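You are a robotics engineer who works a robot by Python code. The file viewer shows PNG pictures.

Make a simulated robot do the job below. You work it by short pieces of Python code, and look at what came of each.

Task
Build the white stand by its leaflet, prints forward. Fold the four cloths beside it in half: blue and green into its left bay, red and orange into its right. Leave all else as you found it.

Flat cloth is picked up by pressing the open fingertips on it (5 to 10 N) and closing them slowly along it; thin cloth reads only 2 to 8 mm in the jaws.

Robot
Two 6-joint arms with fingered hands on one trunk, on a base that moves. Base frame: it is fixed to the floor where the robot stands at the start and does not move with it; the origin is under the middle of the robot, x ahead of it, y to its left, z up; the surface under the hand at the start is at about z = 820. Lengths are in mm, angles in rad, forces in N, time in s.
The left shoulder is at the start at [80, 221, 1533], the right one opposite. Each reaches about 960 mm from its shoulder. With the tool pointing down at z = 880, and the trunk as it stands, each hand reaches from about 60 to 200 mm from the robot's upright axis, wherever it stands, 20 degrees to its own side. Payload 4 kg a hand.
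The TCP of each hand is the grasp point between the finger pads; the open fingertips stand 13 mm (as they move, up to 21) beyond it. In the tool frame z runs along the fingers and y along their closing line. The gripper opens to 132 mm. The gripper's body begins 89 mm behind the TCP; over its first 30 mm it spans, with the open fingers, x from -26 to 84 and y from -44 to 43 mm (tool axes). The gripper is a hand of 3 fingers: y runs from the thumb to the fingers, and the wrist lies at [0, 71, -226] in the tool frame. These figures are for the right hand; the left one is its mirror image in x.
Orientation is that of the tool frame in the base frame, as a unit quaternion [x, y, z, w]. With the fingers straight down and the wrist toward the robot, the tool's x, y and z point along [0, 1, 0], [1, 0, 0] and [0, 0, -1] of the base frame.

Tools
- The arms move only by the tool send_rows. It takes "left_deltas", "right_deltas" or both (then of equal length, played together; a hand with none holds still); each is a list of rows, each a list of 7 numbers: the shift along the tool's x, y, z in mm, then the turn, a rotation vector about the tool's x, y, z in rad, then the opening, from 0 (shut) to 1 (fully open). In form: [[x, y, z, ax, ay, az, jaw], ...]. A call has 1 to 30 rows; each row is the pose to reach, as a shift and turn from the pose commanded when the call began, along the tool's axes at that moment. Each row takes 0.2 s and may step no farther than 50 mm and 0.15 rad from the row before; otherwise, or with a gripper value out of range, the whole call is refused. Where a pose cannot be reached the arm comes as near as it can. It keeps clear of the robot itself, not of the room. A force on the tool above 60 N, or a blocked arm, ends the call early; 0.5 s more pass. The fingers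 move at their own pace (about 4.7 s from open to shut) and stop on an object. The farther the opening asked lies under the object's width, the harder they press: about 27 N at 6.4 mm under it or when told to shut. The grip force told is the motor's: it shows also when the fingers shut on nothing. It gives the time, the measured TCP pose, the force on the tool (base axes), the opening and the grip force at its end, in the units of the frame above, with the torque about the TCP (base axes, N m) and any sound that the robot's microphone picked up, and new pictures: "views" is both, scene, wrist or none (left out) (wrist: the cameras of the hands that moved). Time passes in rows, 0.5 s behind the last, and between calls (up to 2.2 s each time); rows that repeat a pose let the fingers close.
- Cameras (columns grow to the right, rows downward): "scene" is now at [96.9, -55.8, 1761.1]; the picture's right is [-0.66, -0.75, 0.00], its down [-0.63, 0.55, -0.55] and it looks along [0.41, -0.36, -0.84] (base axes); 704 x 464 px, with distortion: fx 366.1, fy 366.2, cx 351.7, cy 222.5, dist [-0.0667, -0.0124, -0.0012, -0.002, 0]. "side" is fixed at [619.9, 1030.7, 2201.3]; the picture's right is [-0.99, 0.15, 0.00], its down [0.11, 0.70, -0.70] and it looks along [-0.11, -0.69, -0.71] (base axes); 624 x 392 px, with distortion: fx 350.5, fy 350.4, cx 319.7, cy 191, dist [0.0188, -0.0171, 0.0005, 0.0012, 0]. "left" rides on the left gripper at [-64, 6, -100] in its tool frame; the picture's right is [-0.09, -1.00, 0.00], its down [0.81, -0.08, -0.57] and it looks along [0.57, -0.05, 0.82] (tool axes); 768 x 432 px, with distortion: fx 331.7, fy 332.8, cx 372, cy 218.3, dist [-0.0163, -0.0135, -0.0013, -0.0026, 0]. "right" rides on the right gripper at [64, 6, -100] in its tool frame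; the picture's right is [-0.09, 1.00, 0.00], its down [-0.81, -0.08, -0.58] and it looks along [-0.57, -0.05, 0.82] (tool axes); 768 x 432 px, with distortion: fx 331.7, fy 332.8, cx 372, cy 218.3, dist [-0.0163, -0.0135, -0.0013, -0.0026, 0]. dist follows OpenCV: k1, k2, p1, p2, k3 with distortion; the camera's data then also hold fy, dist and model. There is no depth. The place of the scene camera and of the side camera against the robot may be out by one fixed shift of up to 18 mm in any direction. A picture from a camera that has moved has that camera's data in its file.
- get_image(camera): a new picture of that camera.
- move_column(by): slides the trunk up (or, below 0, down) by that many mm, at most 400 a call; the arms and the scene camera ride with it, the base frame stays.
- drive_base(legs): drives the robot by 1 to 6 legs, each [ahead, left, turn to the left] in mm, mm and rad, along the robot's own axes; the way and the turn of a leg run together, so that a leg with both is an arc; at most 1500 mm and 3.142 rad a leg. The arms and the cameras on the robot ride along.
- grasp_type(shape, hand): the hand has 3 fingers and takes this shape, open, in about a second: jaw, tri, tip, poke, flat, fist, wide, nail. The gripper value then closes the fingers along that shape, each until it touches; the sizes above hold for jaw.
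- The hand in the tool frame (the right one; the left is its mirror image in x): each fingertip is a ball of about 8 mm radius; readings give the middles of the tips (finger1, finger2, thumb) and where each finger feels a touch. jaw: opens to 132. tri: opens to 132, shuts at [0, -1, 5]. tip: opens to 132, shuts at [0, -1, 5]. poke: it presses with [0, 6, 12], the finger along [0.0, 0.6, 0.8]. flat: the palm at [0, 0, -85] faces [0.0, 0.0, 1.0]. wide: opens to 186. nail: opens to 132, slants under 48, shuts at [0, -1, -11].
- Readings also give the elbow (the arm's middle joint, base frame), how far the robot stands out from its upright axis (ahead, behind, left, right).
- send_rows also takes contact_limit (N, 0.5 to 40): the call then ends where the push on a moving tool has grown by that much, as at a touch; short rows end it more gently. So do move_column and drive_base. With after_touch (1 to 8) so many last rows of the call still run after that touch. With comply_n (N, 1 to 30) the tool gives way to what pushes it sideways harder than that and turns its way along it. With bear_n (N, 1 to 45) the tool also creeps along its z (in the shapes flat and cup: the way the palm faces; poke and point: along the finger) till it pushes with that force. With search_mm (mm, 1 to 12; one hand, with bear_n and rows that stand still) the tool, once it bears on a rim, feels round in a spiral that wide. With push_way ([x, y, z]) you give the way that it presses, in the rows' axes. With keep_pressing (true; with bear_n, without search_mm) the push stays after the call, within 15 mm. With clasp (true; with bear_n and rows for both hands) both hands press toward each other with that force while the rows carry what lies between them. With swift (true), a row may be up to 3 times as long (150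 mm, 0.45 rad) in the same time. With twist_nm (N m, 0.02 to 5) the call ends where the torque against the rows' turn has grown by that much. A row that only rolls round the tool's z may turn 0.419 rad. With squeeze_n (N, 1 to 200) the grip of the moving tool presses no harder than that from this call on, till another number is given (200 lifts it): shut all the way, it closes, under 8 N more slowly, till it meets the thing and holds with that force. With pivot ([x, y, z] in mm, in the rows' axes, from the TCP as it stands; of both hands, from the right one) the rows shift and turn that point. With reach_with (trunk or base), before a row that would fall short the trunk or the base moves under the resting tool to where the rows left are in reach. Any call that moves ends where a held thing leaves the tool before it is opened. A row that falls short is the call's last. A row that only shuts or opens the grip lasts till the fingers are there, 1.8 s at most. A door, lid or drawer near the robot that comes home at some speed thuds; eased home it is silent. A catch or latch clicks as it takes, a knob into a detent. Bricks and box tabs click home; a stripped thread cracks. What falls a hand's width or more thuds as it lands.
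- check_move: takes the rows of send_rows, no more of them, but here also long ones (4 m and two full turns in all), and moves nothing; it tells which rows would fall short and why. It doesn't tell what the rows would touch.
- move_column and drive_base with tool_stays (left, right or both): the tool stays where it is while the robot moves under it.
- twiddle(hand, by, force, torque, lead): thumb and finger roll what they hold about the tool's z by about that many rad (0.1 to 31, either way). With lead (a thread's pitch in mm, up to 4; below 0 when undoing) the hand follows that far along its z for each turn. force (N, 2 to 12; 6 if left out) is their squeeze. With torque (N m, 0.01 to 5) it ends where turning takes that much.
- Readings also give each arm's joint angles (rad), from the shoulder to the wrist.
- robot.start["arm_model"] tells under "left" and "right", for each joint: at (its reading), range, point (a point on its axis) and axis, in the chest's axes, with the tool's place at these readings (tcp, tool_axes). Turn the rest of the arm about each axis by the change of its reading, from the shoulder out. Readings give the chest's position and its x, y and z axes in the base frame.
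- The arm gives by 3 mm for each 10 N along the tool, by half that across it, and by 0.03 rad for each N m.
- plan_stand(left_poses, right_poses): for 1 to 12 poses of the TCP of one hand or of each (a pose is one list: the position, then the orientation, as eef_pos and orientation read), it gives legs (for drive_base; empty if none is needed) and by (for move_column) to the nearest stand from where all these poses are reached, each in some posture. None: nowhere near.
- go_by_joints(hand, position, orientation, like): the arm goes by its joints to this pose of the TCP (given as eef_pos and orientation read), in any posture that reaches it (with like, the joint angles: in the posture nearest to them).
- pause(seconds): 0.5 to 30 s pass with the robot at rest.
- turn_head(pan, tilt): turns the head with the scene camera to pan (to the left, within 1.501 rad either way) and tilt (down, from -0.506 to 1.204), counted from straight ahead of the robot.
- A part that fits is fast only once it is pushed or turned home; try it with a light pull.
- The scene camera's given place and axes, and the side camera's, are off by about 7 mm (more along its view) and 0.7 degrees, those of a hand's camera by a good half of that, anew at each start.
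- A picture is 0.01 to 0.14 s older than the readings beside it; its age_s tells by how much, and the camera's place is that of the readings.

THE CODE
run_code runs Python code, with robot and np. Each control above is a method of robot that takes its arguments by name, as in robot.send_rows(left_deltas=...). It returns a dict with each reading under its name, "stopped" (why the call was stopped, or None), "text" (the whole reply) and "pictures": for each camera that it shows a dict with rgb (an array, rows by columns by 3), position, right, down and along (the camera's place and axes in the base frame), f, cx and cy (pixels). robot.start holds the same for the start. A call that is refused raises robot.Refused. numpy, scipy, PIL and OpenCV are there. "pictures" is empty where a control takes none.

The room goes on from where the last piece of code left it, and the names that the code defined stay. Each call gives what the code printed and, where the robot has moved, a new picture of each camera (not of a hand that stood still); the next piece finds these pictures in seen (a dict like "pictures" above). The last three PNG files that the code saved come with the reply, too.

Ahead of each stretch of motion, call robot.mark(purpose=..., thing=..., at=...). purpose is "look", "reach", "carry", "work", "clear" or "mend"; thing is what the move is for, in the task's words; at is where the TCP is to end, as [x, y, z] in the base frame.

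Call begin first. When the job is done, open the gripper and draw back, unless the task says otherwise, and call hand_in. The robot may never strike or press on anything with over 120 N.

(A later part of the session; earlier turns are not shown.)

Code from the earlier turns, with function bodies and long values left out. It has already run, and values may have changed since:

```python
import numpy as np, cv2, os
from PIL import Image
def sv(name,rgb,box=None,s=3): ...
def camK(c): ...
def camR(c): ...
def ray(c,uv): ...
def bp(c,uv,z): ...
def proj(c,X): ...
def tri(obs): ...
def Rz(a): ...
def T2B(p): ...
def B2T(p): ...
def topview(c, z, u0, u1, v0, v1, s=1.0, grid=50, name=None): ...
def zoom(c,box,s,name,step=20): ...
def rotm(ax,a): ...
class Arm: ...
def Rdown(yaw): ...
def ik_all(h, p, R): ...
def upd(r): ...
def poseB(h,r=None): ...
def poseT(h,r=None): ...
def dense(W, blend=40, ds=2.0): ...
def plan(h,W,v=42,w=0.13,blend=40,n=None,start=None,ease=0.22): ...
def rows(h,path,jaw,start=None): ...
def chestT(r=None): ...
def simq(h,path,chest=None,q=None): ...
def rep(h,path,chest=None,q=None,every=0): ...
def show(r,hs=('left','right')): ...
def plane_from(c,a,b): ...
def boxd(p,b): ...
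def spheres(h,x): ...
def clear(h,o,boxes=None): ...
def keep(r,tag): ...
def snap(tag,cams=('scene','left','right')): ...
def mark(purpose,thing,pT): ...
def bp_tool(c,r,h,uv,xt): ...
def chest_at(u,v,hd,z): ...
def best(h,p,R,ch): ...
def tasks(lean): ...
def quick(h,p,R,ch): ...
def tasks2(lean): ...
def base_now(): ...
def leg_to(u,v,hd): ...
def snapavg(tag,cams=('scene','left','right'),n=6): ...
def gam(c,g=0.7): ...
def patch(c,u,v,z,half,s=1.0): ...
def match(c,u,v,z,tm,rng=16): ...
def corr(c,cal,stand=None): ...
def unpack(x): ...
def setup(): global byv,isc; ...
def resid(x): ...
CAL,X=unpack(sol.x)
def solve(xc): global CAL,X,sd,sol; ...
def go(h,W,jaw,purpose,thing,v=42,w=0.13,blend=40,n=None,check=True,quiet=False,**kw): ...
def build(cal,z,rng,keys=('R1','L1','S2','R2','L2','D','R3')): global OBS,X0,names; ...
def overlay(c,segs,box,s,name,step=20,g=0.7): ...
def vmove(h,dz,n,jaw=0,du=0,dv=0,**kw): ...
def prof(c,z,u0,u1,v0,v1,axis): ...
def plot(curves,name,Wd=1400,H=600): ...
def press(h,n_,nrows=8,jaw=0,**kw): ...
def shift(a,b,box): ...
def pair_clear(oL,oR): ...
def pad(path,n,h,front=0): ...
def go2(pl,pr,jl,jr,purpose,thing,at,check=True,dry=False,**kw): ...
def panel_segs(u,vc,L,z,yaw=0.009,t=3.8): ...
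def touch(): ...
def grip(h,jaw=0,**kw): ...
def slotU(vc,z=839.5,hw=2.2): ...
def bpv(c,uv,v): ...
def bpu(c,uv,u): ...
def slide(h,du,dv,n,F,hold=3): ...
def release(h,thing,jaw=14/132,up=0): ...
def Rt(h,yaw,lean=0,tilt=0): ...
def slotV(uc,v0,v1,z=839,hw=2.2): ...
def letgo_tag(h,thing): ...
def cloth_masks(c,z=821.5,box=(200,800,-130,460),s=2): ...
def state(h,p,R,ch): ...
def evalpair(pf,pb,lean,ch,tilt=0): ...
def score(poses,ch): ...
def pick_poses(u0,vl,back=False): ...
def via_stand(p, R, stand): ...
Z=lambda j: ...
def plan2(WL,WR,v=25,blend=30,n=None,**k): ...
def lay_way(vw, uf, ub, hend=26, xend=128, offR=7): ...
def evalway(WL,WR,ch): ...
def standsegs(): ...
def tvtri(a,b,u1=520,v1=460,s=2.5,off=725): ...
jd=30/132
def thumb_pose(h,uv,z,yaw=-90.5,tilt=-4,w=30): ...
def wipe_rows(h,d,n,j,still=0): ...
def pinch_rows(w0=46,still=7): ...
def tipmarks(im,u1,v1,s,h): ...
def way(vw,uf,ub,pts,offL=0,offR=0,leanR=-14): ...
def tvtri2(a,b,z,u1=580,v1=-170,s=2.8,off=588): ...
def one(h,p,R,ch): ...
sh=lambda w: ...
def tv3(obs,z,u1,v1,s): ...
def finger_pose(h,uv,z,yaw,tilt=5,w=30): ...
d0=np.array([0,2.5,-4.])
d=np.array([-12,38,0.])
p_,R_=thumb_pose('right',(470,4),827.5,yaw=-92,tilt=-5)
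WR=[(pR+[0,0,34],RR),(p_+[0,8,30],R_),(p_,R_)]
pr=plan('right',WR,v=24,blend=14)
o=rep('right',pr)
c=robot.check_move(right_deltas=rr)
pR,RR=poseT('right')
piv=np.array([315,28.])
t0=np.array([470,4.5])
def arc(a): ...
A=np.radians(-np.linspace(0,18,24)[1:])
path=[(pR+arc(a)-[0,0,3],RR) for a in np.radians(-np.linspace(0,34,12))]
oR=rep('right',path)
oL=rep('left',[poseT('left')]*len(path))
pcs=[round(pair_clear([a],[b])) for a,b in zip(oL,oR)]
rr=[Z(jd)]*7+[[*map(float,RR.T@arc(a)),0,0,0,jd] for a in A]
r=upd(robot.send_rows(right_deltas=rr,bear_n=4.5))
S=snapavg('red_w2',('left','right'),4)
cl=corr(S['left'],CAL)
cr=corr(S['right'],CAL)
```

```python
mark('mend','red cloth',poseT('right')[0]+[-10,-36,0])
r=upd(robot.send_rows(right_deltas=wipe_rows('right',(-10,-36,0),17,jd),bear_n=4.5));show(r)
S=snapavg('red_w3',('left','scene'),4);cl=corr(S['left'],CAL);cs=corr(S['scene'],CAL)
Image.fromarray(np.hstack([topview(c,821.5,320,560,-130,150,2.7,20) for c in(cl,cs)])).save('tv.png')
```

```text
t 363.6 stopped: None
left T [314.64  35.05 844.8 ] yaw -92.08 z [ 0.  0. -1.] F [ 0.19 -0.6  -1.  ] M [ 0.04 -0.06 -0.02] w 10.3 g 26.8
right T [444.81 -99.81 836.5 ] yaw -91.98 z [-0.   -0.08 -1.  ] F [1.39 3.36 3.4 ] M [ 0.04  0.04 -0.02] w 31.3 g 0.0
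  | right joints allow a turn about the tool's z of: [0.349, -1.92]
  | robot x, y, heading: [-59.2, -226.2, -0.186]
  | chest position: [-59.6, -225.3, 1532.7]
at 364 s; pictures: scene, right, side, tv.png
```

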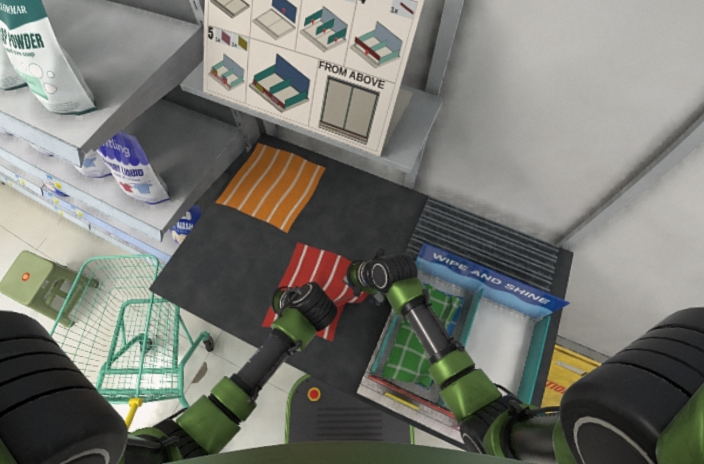

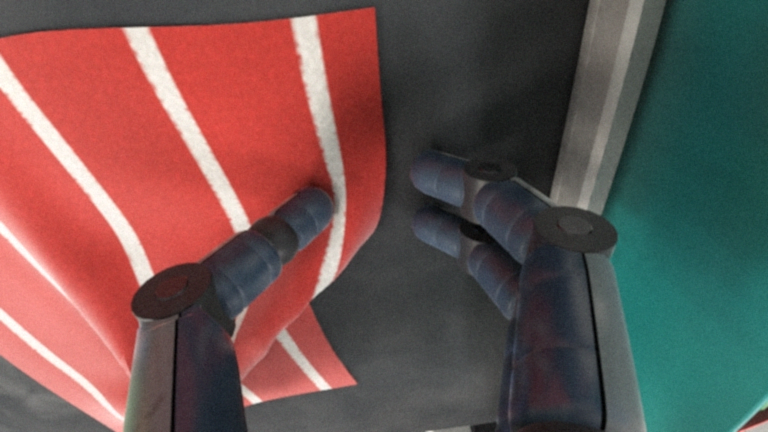

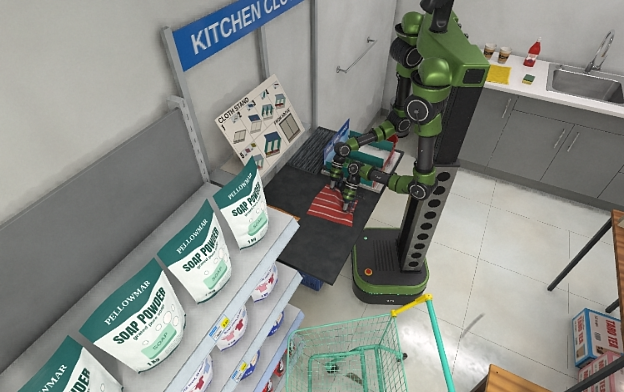

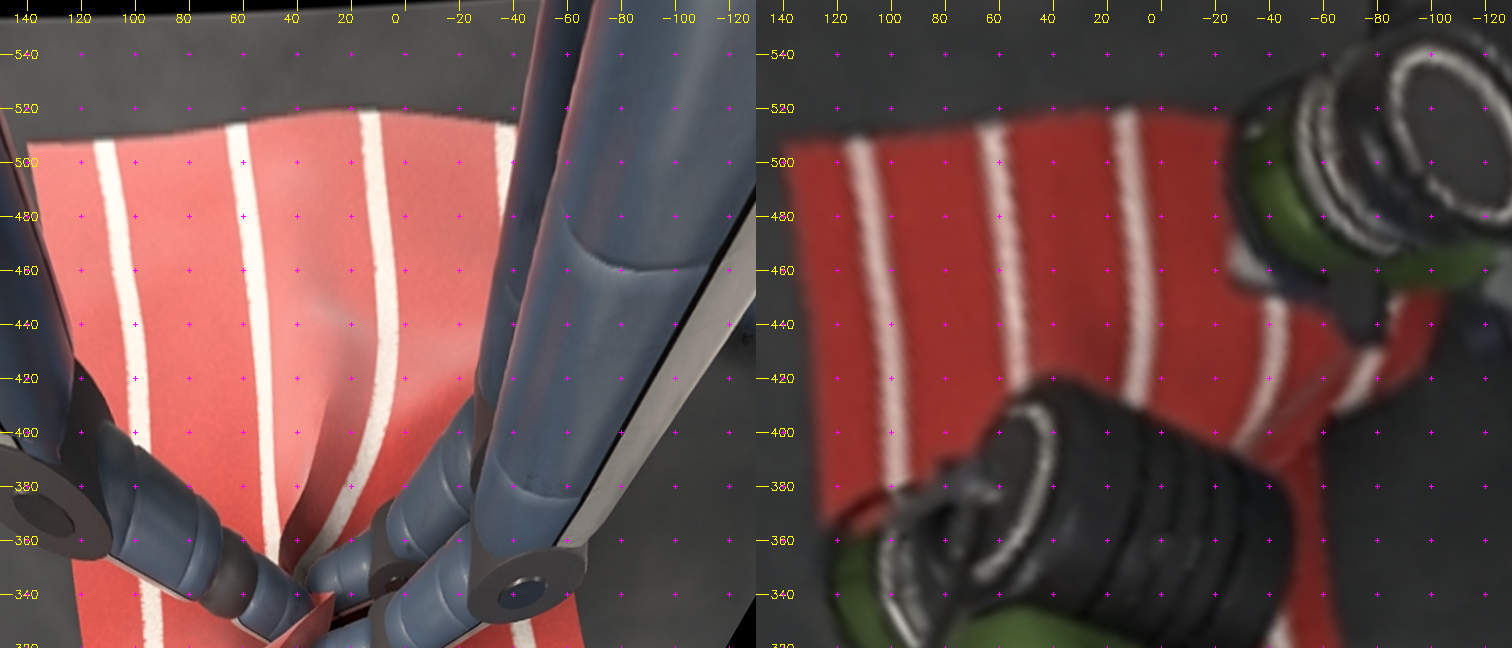

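```python
pR,RR=poseT('right');PR=np.array([473,16.5]);JP3=56/132;R1=Rt('right',-86,0,0)
WR=[(pR+[0,0,28],RR),((*PR,864),R1),((*PR,841),R1)]
pr=plan('right',WR,v=18,blend=12)
o=rep('right',pr);clear('right',o);print(pair_clear(rep('left',[poseT('left')]*len(pr)),o))
rr=rows('right',pr,[jd]*3+[JP3]*(len(pr)-3));c=robot.check_move(right_deltas=rr);assert c['text'].startswith('every row'),c['text']
mark('reach','red cloth',(*PR,839))
r=upd(robot.send_rows(right_deltas=rr));show(r)
S=snapavg('red_Rready',('right',),3);cr=corr(S['right'],CAL)
Image.fromarray(tipmarks(topview(cr,821.5,400,540,-120,150,4,10),540,150,4,'right')).save('tv.png')
```

```text
right 12 rows; err 0.0001 min margins [1.34 0.96 0.88 2.32 0.98 0.66] max dq 0.06376607884253338 end q [-0.52  0.09  1.31  0.54 -0.89  2.23]
right clearance {'leafshelf': (94, 8, 12), 'leaf1': (139, 8, 12), 'header': (77, 0, 16)}
left 12 rows; err 0.0000 min margins [1.23 0.85 0.86 2.17 0.46 1.66] max dq 0.0 end q [-0.64 -0.3   1.71 -0.69 -1.55 -1.34]
53.62070699536591
t 366.4 stopped: None
left T [314.38  35.23 844.8 ] yaw -92.08 z [ 0.  0. -1.] F [-0.06  0.08 -0.5 ] M [ 0.01 -0.01 -0.01] w 10.3 g 27.3
right T [471.99  15.09 838.6 ] yaw -85.96 z [-0.01 -0.01 -1.  ] F [ 0.72  0.03 -0.1 ] M [0.01 0.14 0.01] w 55.6 g 0.1
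  | right joints allow a turn about the tool's z of: [0.349, -3.665]
  | robot x, y, heading: [-59.2, -226.2, -0.186]
  | chest position: [-59.0, -225.2, 1532.6]
right [486.8 -19.2 833.7]
right [462.8 -19.8 833.5]
right [469.5  51.8 834.1]
at 366 s; pictures: scene, right, side, tv.png
```

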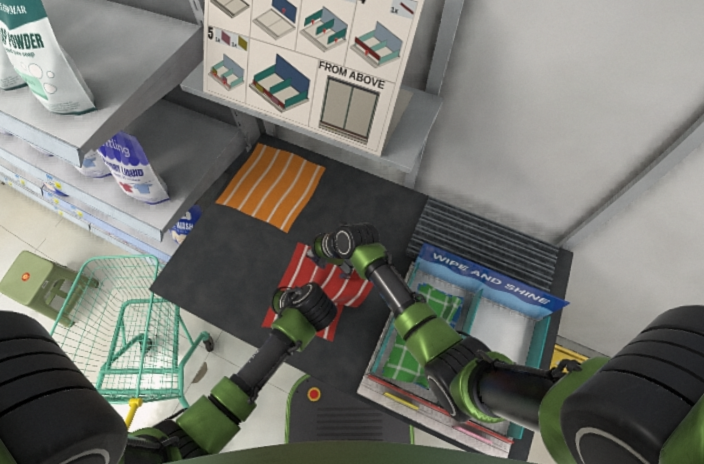

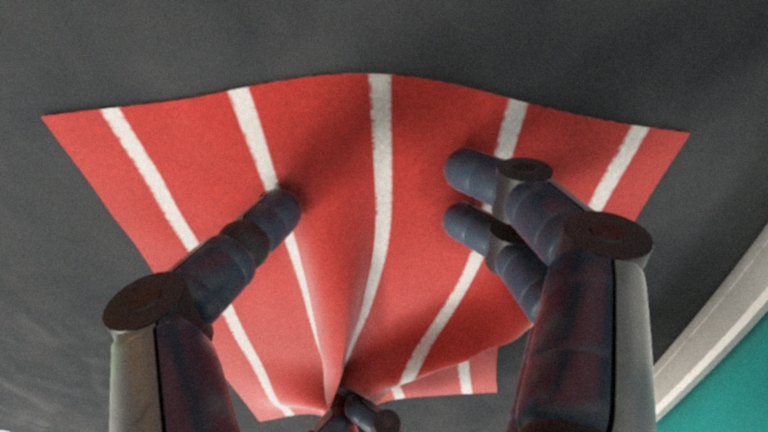

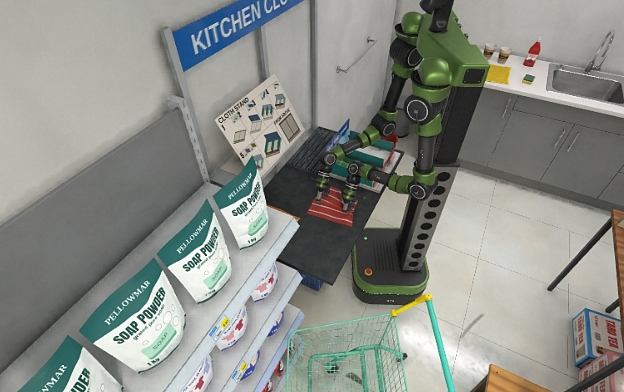

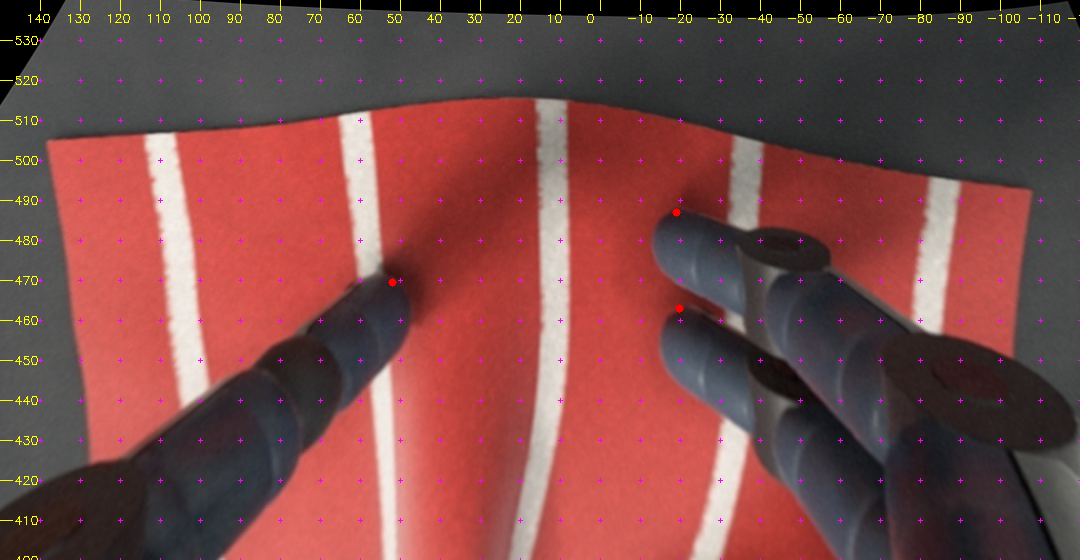

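```python
R1=Rt('right',-93.5,0,0)
mark('work','red cloth',(471,18,834.8))
path=plan('right',[((471,18,838.5),R1)],n=2)
r=upd(robot.send_rows(right_deltas=rows('right',path,JP3)));show(r)
rr=[Z(JP3)]*6+[Z(w/132) for w in np.linspace(56,17,11)[1:]]
r=upd(robot.send_rows(right_deltas=rr,bear_n=8));show(r);print(r['right_fingertips'],r.get('right_mean force'))
S=snapavg('red_Rp',('right',),3);cr=corr(S['right'],CAL)
Image.fromarray(tipmarks(topview(cr,821.5,400,540,-120,150,4,10),540,150,4,'right')).save('tv.png')
```

```text
t 367.3 stopped: None
left T [314.38  35.23 844.8 ] yaw -92.08 z [ 0.  0. -1.] F [-0.2  0.1 -0.6] M [ 0.02 -0.04 -0.02] w 10.3 g 27.0
right T [471.45  17.53 838.1 ] yaw -93.28 z [ 0. -0. -1.] F [ 0.2 -0.1 -0.4] M [0.02 0.02 0.01] w 55.6 g 0.0
  | right joints allow a turn about the tool's z of: [0.349, -3.665]
  | robot x, y, heading: [-59.2, -226.2, -0.186]
  | chest position: [-59.2, -225.1, 1532.6]
t 374.1 stopped: None
left T [314.07  34.64 845.  ] yaw -92.08 z [ 0.  0. -1.] F [-0.28  0.04 -0.4 ] M [-0.   -0.05 -0.02] w 10.3 g 27.2
right T [471.64  18.29 832.9 ] yaw -93.43 z [ 0. -0. -1.] F [ 0.06 -2.8  11.1 ] M [-0.04  0.11  0.  ] w 10.8 g 1.2
  | right joints allow a turn about the tool's z of: [0.349, -3.665]
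  | robot x, y, heading: [-59.3, -226.2, -0.186]
  | chest position: [-60.7, -225.5, 1532.7]
[[12.1, 9.3, 3.0], [-12.3, 8.9, 3.2], [-0.2, -9.3, 2.2]] [-0.7, -1.15, 7.31]
right [483.2   8.3 830. ]
right [458.8  10.1 829.7]
right [472.   27.6 830.7]
at 374 s; pictures: scene, right, side, tv.png
```

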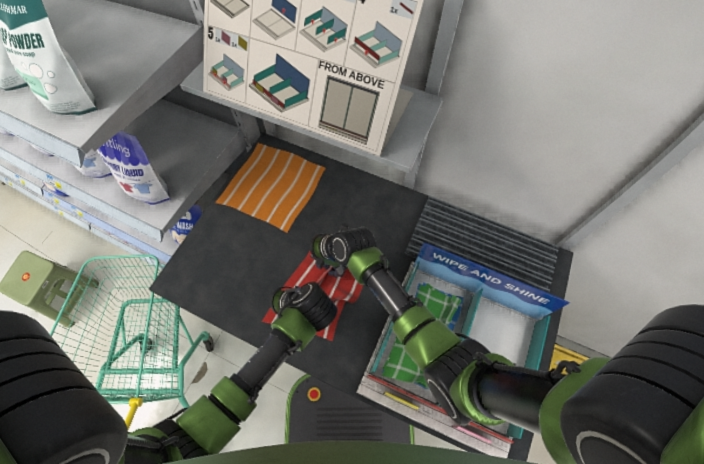

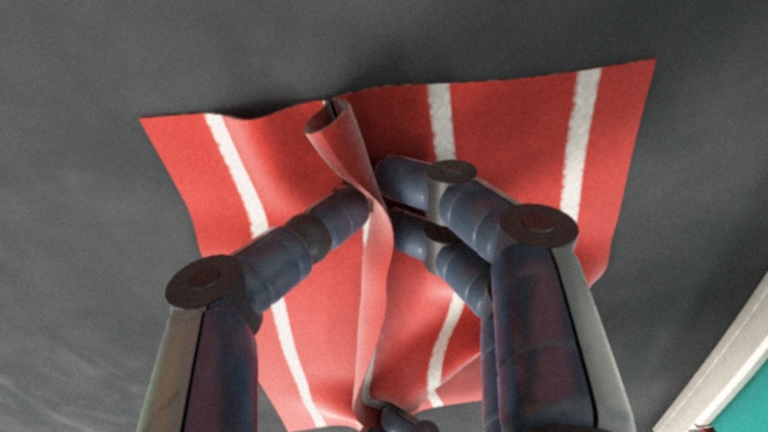

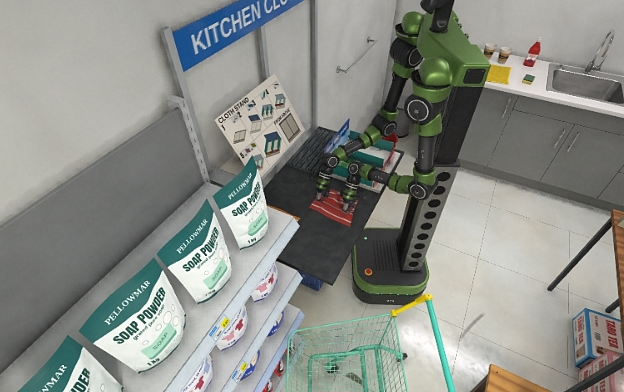

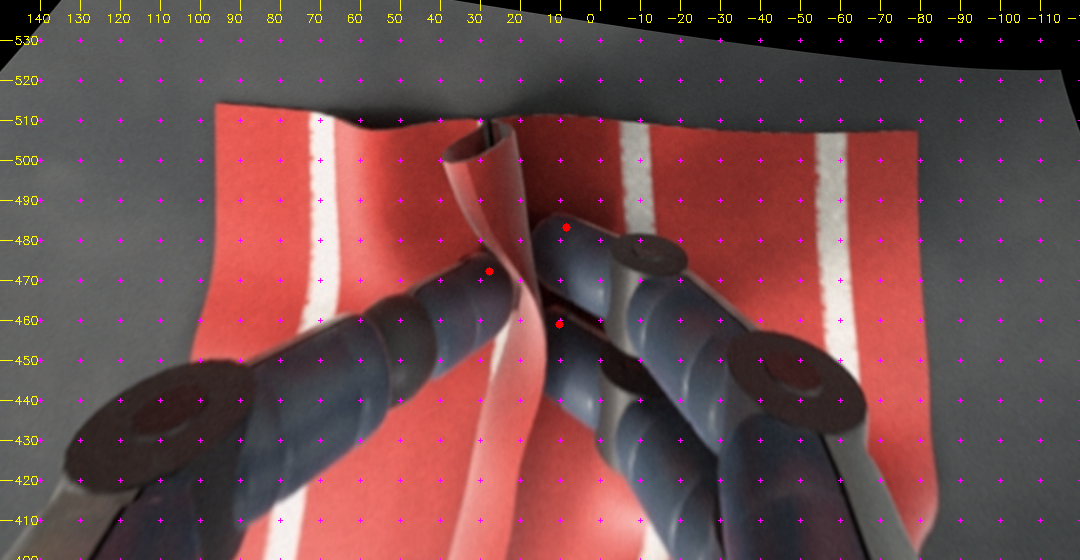

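```python
r=upd(robot.send_rows(right_deltas=[Z(0)]*2));show(r)
for dv in(40,80,110):
    for z in(1010,1030):
        print(dv,z,evalway([((318,dv,z),Rt('left',-90.5,8,0))],[((479,dv,z),Rt('right',-90.5,-10,0))],chestT()).round(2))
for v in(-600,-630,-660):
    ch=chest_at(72,v,25,1532.6)
    print(v,evalway(*way(-365,322,484,[(-30,190,0),(45,185,-2),(27,115,-6),(48,92,-12),(100,28,-20),(122,42,-28),(122,75,-28),(108,146,-16)]),ch).round(2))
```

```text
t 375.1 stopped: None
left T [314.41  34.51 845.1 ] yaw -92.08 z [ 0.  0. -1.] F [ 0.48 -0.15 -0.3 ] M [ 0.03 -0.02 -0.02] w 10.3 g 26.7
right T [471.59  17.51 832.1 ] yaw -93.28 z [ 0.01 -0.   -1.  ] F [ 0.36 -4.07  9.4 ] M [-0.06  0.14  0.01] w 7.8 g 26.8
  | right joints allow a turn about the tool's z of: [0.349, -3.665]
  | robot x, y, heading: [-59.3, -226.2, -0.186]
  | chest position: [-60.5, -225.8, 1532.6]
40 1010 [  0.2    0.42  43.29  65.53 110.55]
40 1030 [  0.16   0.4   43.29  57.71 110.86]
80 1010 [  0.3    0.38  43.3   65.53 101.18]
80 1030 [  0.25   0.37  43.3   57.71 101.09]
110 1010 [ 0.31  0.35 43.3  65.53 90.51]
110 1030 [ 0.26  0.34 43.3  57.71 89.76]
-600 [  0.04   0.39  30.8   13.63 108.91]
-630 [  0.12   0.35  34.51  13.63 101.61]
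-660 [ 0.2   0.31 35.96 13.63 90.04]
at 375 s; pictures: scene, side
```

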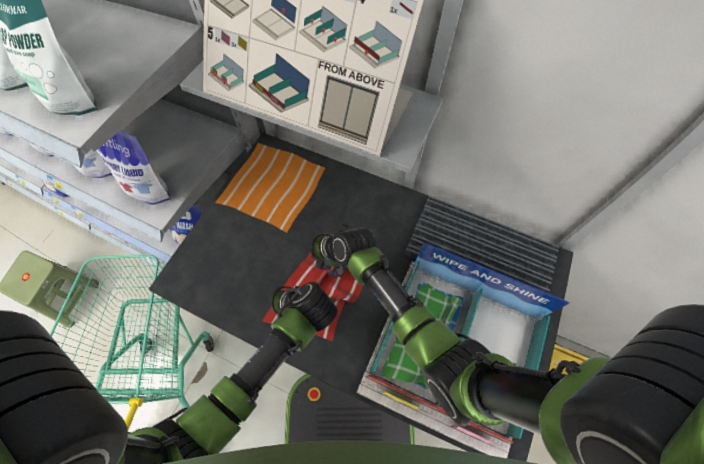

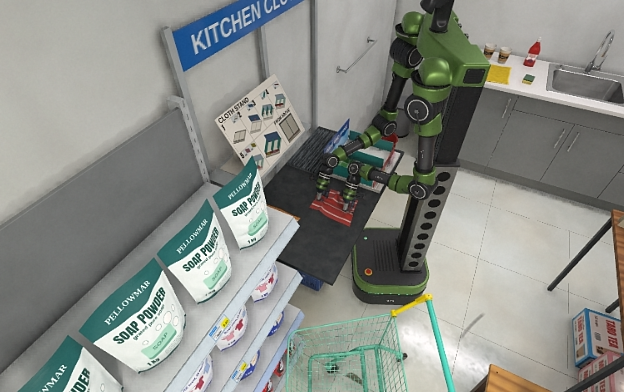

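```python
pL,RL=poseT('left');pR,RR=poseT('right')
WL=[((316,38,885),Rt('left',-91.5,2,0)),((322,47,1028),Rt('left',-90.5,8,0))]
WR=[((474,26,888),Rt('right',-92.5,-2,0)),((483,46,1032),Rt('right',-90.5,-10,0))]
pl,pr=plan2(WL,WR,v=17)
r=go2(pl,pr,0,0,'work','red cloth',WL[-1][0])
S=snapavg('red_hang',('left','right','side','scene'),6)
cl,cr,cd=[corr(S[k],CAL) for k in('left','right','side')]
zoom(gam(cd,0.8),(290,150,430,240),7,'z1.png',10)
for n,uv in[('red bin',(383,135)),('grey bin',(398,135)),('grey bin top',(398,103))]:
    print(n,[B2T(bp(cd,uv,z)).round()[0].tolist() for z in(0,300,600)])
```

```text
left 16 rows; err 0.0000 min margins [1.23 0.77 0.27 2.12 0.18 1.41] max dq 0.05126830994864062 end q [-0.6  -0.37  2.29 -0.74 -1.83 -1.6 ]
right 16 rows; err 0.0000 min margins [1.23 1.21 0.73 2.41 0.75 0.4 ] max dq 0.052509648891035265 end q [-0.63  0.11  1.84  0.19 -1.26  2.6 ]
left clearance {}
right clearance {'leafshelf': (53, 15, 16), 'leaf1': (96, 15, 16), 'header': (122, 0, 12)}
between arms 43
t 378.7 stopped: None
left T [ 322.44   48.13 1027.8 ] yaw -90.44 z [ 0.13  0.   -0.99] F [ 0.56 -0.09 -0.5 ] M [ 0.01 -0.15 -0.04] w 10.0 g 26.8
right T [ 483.33   45.93 1027.8 ] yaw -90.89 z [ 0.17 -0.   -0.99] F [-0.74 -0.17 -1.1 ] M [ 0.06  0.08 -0.01] w 7.0 g 26.8
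  | left joints allow a turn about the tool's z of: [1.222, -0.175]
  | right joints allow a turn about the tool's z of: [0.349, -1.396]
  | robot x, y, heading: [-59.2, -226.2, -0.186]
  | chest position: [-59.1, -225.0, 1532.6]
red bin [[657.0, -1815.0, 0.0], [554.0, -1407.0, 300.0], [452.0, -999.0, 600.0]]
grey bin [[516.0, -1886.0, 0.0], [432.0, -1468.0, 300.0], [349.0, -1051.0, 600.0]]
grey bin top [[712.0, -2496.0, 0.0], [602.0, -1995.0, 300.0], [492.0, -1495.0, 600.0]]
at 379 s; pictures: scene, right, left, side, z1.png
```

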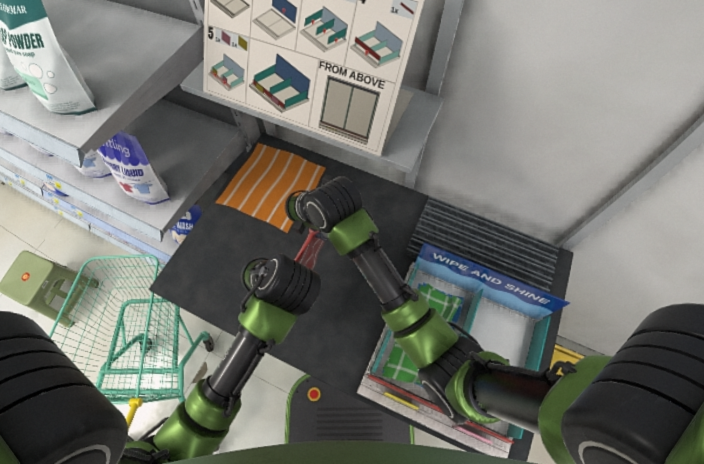

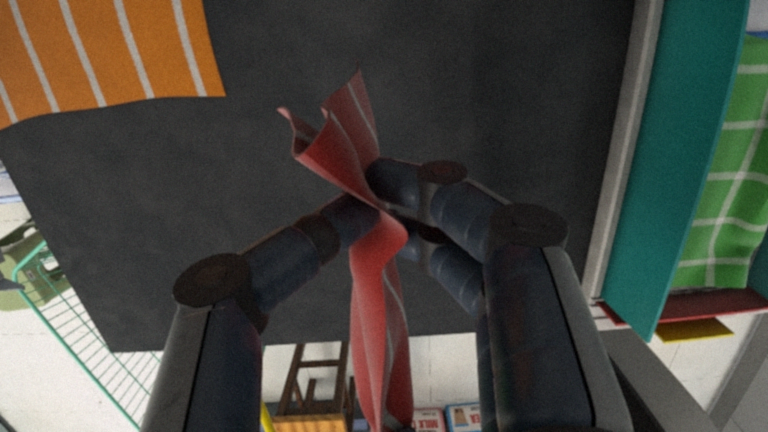

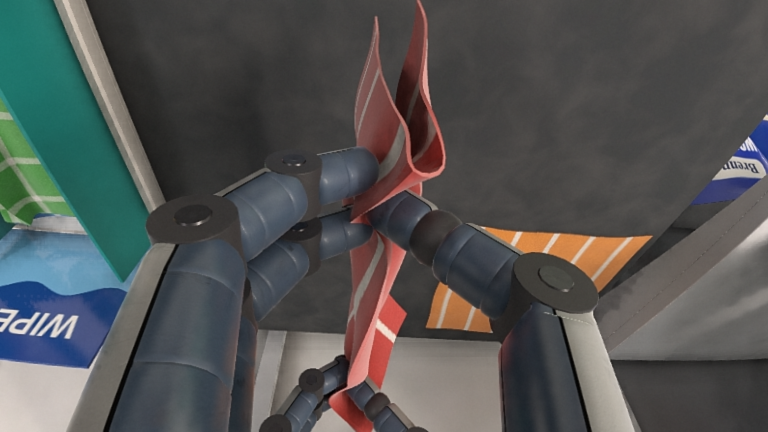

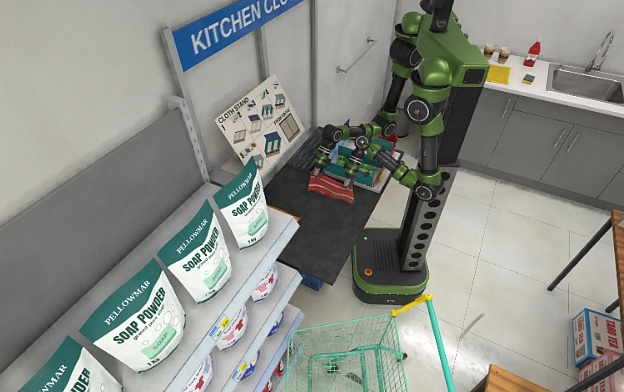

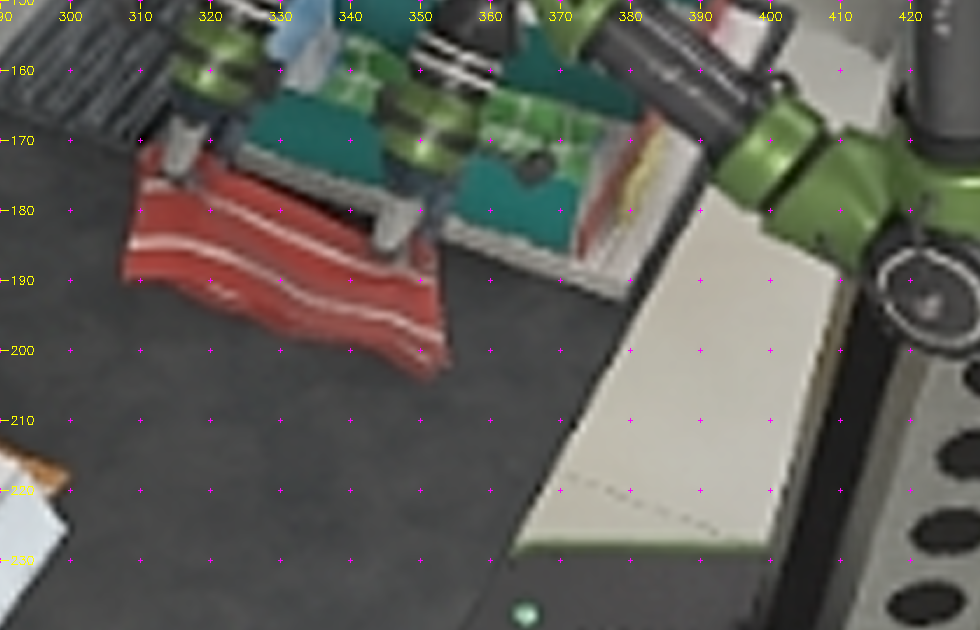

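```python
for n,o in[('front +v',[(cl,(418,-3)),(cd,(354.2,201.8))]),('front -v',[(cl,(377,16)),(cd,(351.5,204.3))]),('back +v',[(cr,(278,108)),(cd,(307.6,189.6))]),('back +v b',[(cr,(278,108)),(cl,(407,314))])]:
    X,e=tri(o);print(n,B2T(X).round(1),np.round(e,1))
for z in(905,920,935):
    print(z,'front -v',B2T(bp(cl,(377,16),z)).round(),'front +v',B2T(bp(cl,(418,-3),z)).round(),'back -v',B2T(bp(cr,(360,70),z)).round(),'back +v',B2T(bp(cr,(278,108),z)).round())
```

```text
front +v [273.2  62.6 948.4] [0.6 0.6]
front -v [291.   47.  906.1] [0.9 0.9]
back +v [515.6  96.  954. ] [0.6 0.6]
back +v b [514.9  96.7 952.8] [0.6 0.6]
905 front -v [[290.  47. 905.]] front +v [[279.  68. 905.]] back -v [[528.  52. 905.]] back +v [[510. 111. 905.]]
920 front -v [[287.  47. 920.]] front +v [[277.  66. 920.]] back -v [[528.  51. 920.]] back +v [[512. 106. 920.]]
935 front -v [[284.  46. 935.]] front +v [[275.  64. 935.]] back -v [[528.  50. 935.]] back +v [[513. 102. 935.]]
at 379 s; pictures: none, as the robot has not moved
```

```python
ch=chest_at(72,-682,25.3,1532.6)
pts=[(60,150,-4),(20,122,-12),(30,84,-15),(58,60,-14),(88,28,-12),(120,42,-28),(120,75,-28),(105,146,-16)]
print(evalway(*way(-365,322,483,pts),ch).round(2))
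mark('carry','red cloth',(390,-417,1028))
r=upd(robot.drive_base(legs=[leg_to(72,-682,25.3)]));show(r);print(base_now())
S=snapavg('red_overbay',('left','right'),3)
for k in('left','right'): overlay(corr(S[k],CAL),standsegs(),(0,0,768,432),1.4,f'ov_{k}.png',step=0)
```

```text
[ 0.32  0.28 34.96 14.63 81.26]
t 382.3 stopped: None
left T [ 311.9 -418.  1027.8] yaw -90.33 z [ 0.14  0.   -0.99] F [ 0.65 -0.39 -0.8 ] M [ 0.08 -0.11 -0.03] w 10.0 g 27.0
right T [ 472.31 -419.55 1028.5 ] yaw -90.71 z [ 0.17  0.   -0.98] F [-0.56  0.09 -0.8 ] M [0.  0.1 0. ] w 7.0 g 27.0
  | robot x, y, heading: [-341.6, -598.9, -0.185]
  | chest position: [-341.5, -597.1, 1532.6]
(np.float64(75.44608692453801), np.float64(-685.331786777598), 0.443)
at 383 s; pictures: scene, right, left, side, ov_left.png, ov_right.png
```

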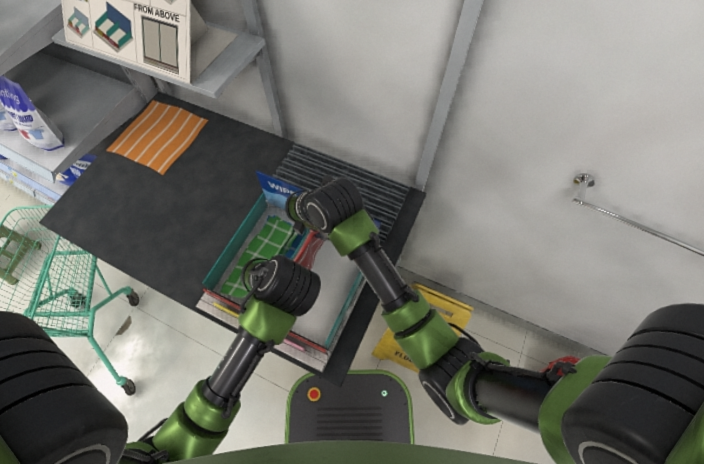

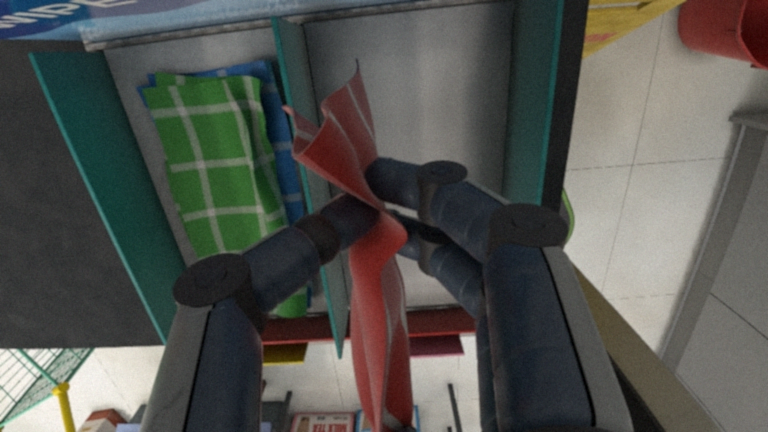

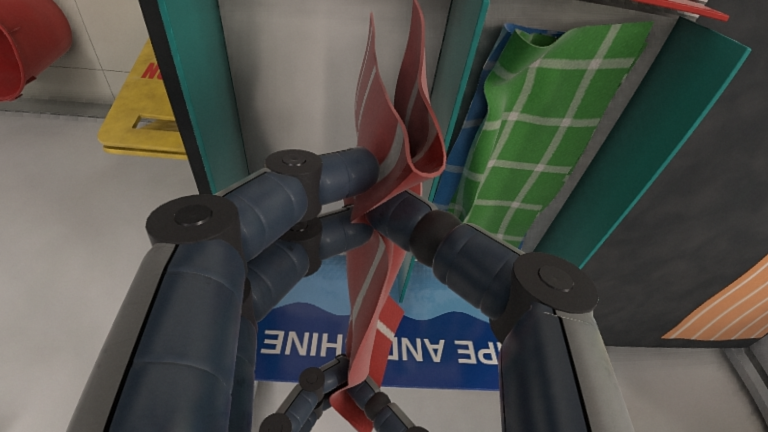

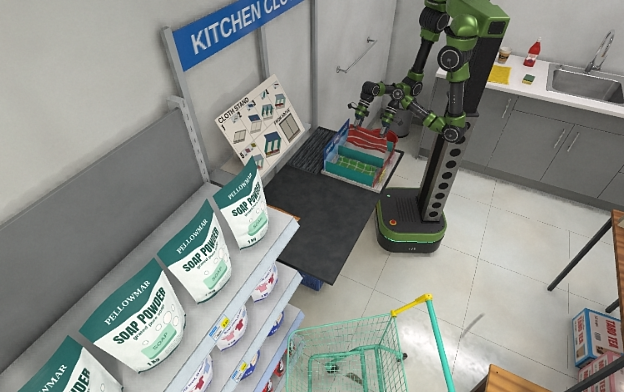

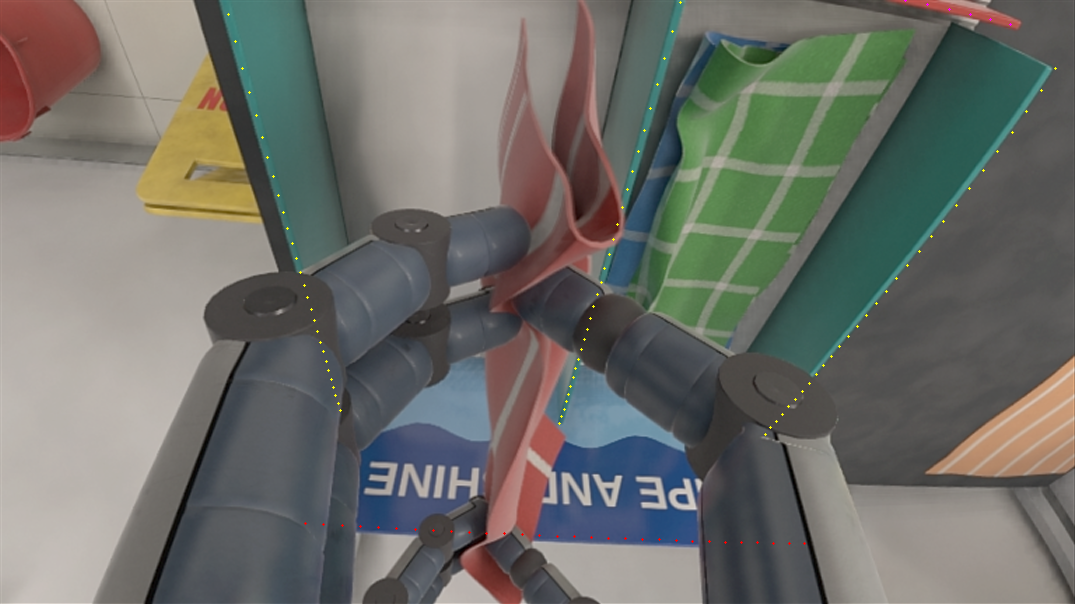

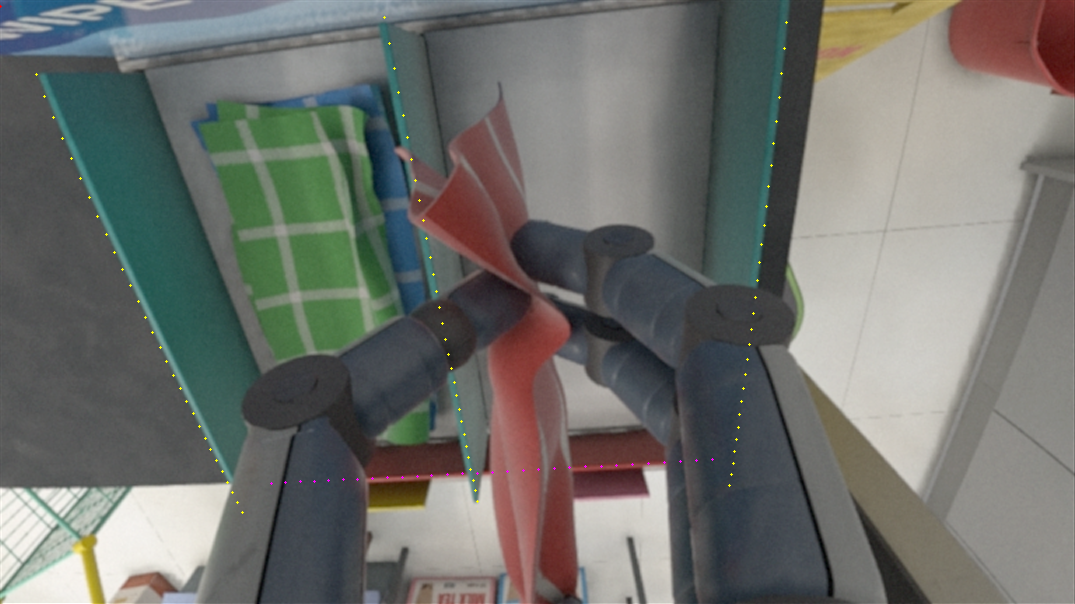

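```python
WL,WR=way(-365,322,483,[(66,139,-4),(20,132,-10),(22,116,-13),(31,84,-15)])
pl,pr=plan2(WL,WR,v=10,blend=8)
r=go2(pl,pr,0,0,'carry','red cloth',WL[-1][0])
S=snapavg('midlay_red',('left','right'),3)
cl,cr=corr(S['left'],CAL),corr(S['right'],CAL)
zoom(gam(cl,0.7),(300,0,520,432),2.4,'z1.png',0);zoom(gam(cr,0.6),(240,60,480,432),2.8,'z2.png',0);
```

```text
left 19 rows; err 0.0001 min margins [1.26 0.75 0.28 2.12 0.18 1.26] max dq 0.06448268221616277 end q [-0.25 -0.39  2.02 -0.4  -1.39 -1.71]
right 19 rows; err 0.0001 min margins [1.14 1.23 0.73 2.67 0.77 0.29] max dq 0.05559225491388187 end q [-0.73  0.28  1.31 -0.05 -1.1   2.71]
left clearance {}
right clearance {'header': (35, 18, 16)}
between arms 35
t 387.4 stopped: None
left T [ 321.93 -394.04  922.4 ] yaw -93.38 z [ 0.16 -0.26 -0.95] F [ 0.84 -0.13  0.3 ] M [ 0.09 -0.09 -0.01] w 8.1 g 26.9
right T [ 482.93 -395.53  922.  ] yaw -94.11 z [ 0.24 -0.26 -0.94] F [-1.36  0.   -0.5 ] M [-0.   -0.01 -0.01] w 7.0 g 27.0
  | left joints allow a turn about the tool's z of: [0.873, -0.873]
  | right joints allow a turn about the tool's z of: [0.175, -2.094]
  | robot x, y, heading: [-341.6, -598.9, -0.185]
  | chest position: [-340.3, -595.6, 1532.6]
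at 388 s; pictures: scene, right, left, side, z1.png, z2.png
```

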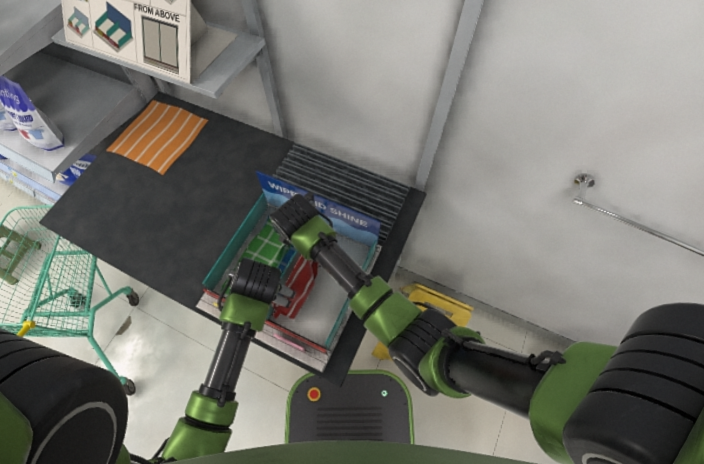

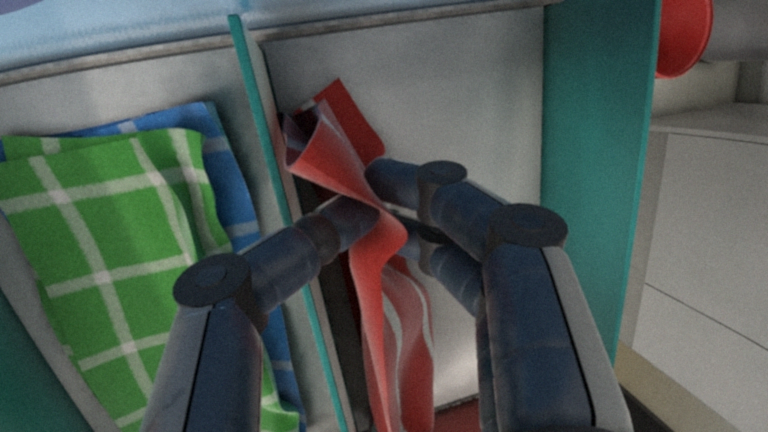

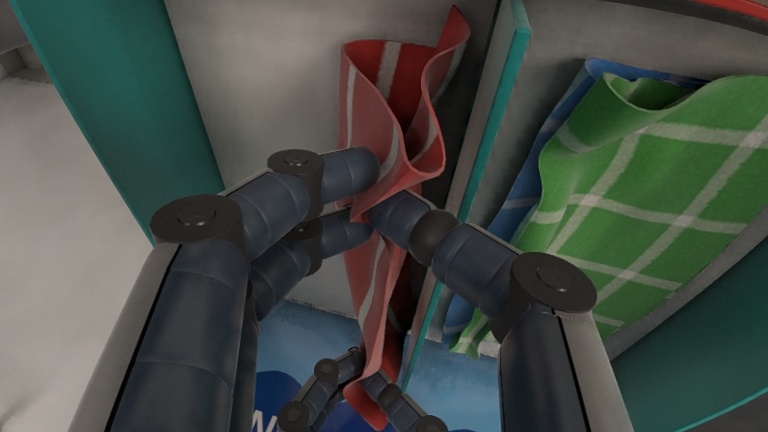

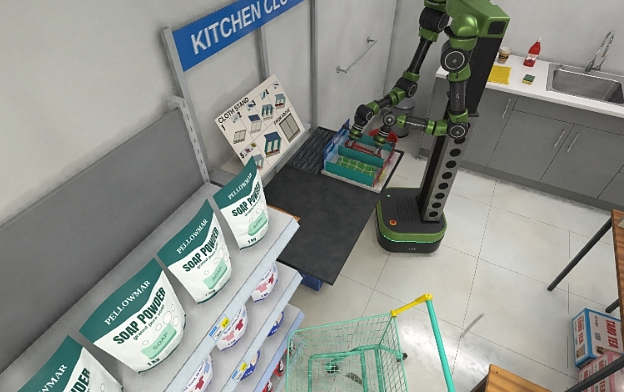

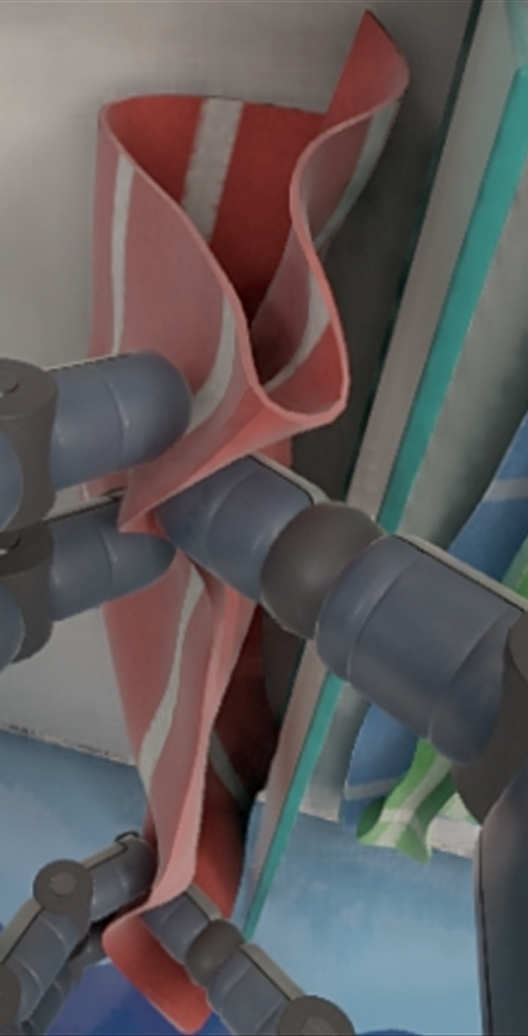

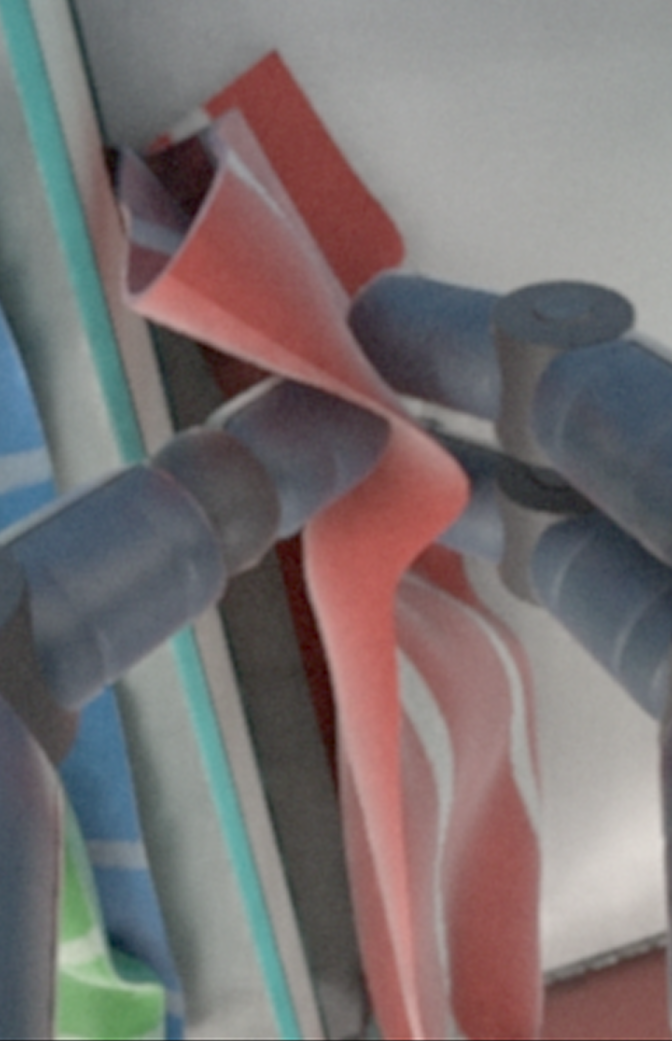

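```python
WL,WR=way(-365,322,483,[(18,134,-13),(16,126,-14),(34,114,-16),(62,100,-18),(54,86,-18),(46,80,-18)])
pl,pr=plan2(WL,WR,v=9,blend=6)
r=go2(pl,pr,0,0,'mend','red cloth',WL[-1][0])
S=snapavg('midlay_red2',('left','right'),3)
cl,cr=corr(S['left'],CAL),corr(S['right'],CAL)
zoom(gam(cl,0.7),(300,0,540,432),2.4,'z1.png',0);zoom(gam(cr,0.6),(220,60,480,432),2.8,'z2.png',0);
```

```text
left 20 rows; err 0.0000 min margins [1.54 0.75 0.4  2.44 0.5  1.21] max dq 0.025818649157560047 end q [-0.26 -0.39  2.01 -0.35 -1.39 -1.7 ]
right 20 rows; err 0.0001 min margins [1.13 1.37 1.12 2.79 0.8  0.29] max dq 0.038334457455133863 end q [-0.73  0.27  1.32 -0.07 -1.14  2.72]
left clearance {}
right clearance {'header': (31, 19, 16)}
between arms 34
t 392.0 stopped: None
left T [ 322.09 -411.1   918.4 ] yaw -93.39 z [ 0.16 -0.31 -0.94] F [ 0.75 -0.69 -0.3 ] M [ 0.16 -0.09  0.  ] w 8.1 g 26.8
right T [ 482.59 -412.09  918.3 ] yaw -94.92 z [ 0.22 -0.31 -0.92] F [-1.1  -0.18 -0.6 ] M [ 0.06 -0.04  0.  ] w 7.0 g 27.0
  | left joints allow a turn about the tool's z of: [0.873, -0.873]
  | right joints allow a turn about the tool's z of: [0.175, -2.094]
  | robot x, y, heading: [-341.6, -598.9, -0.185]
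  | chest position: [-340.3, -595.7, 1532.6]
at 392 s; pictures: scene, right, left, side, z1.png, z2.png
```

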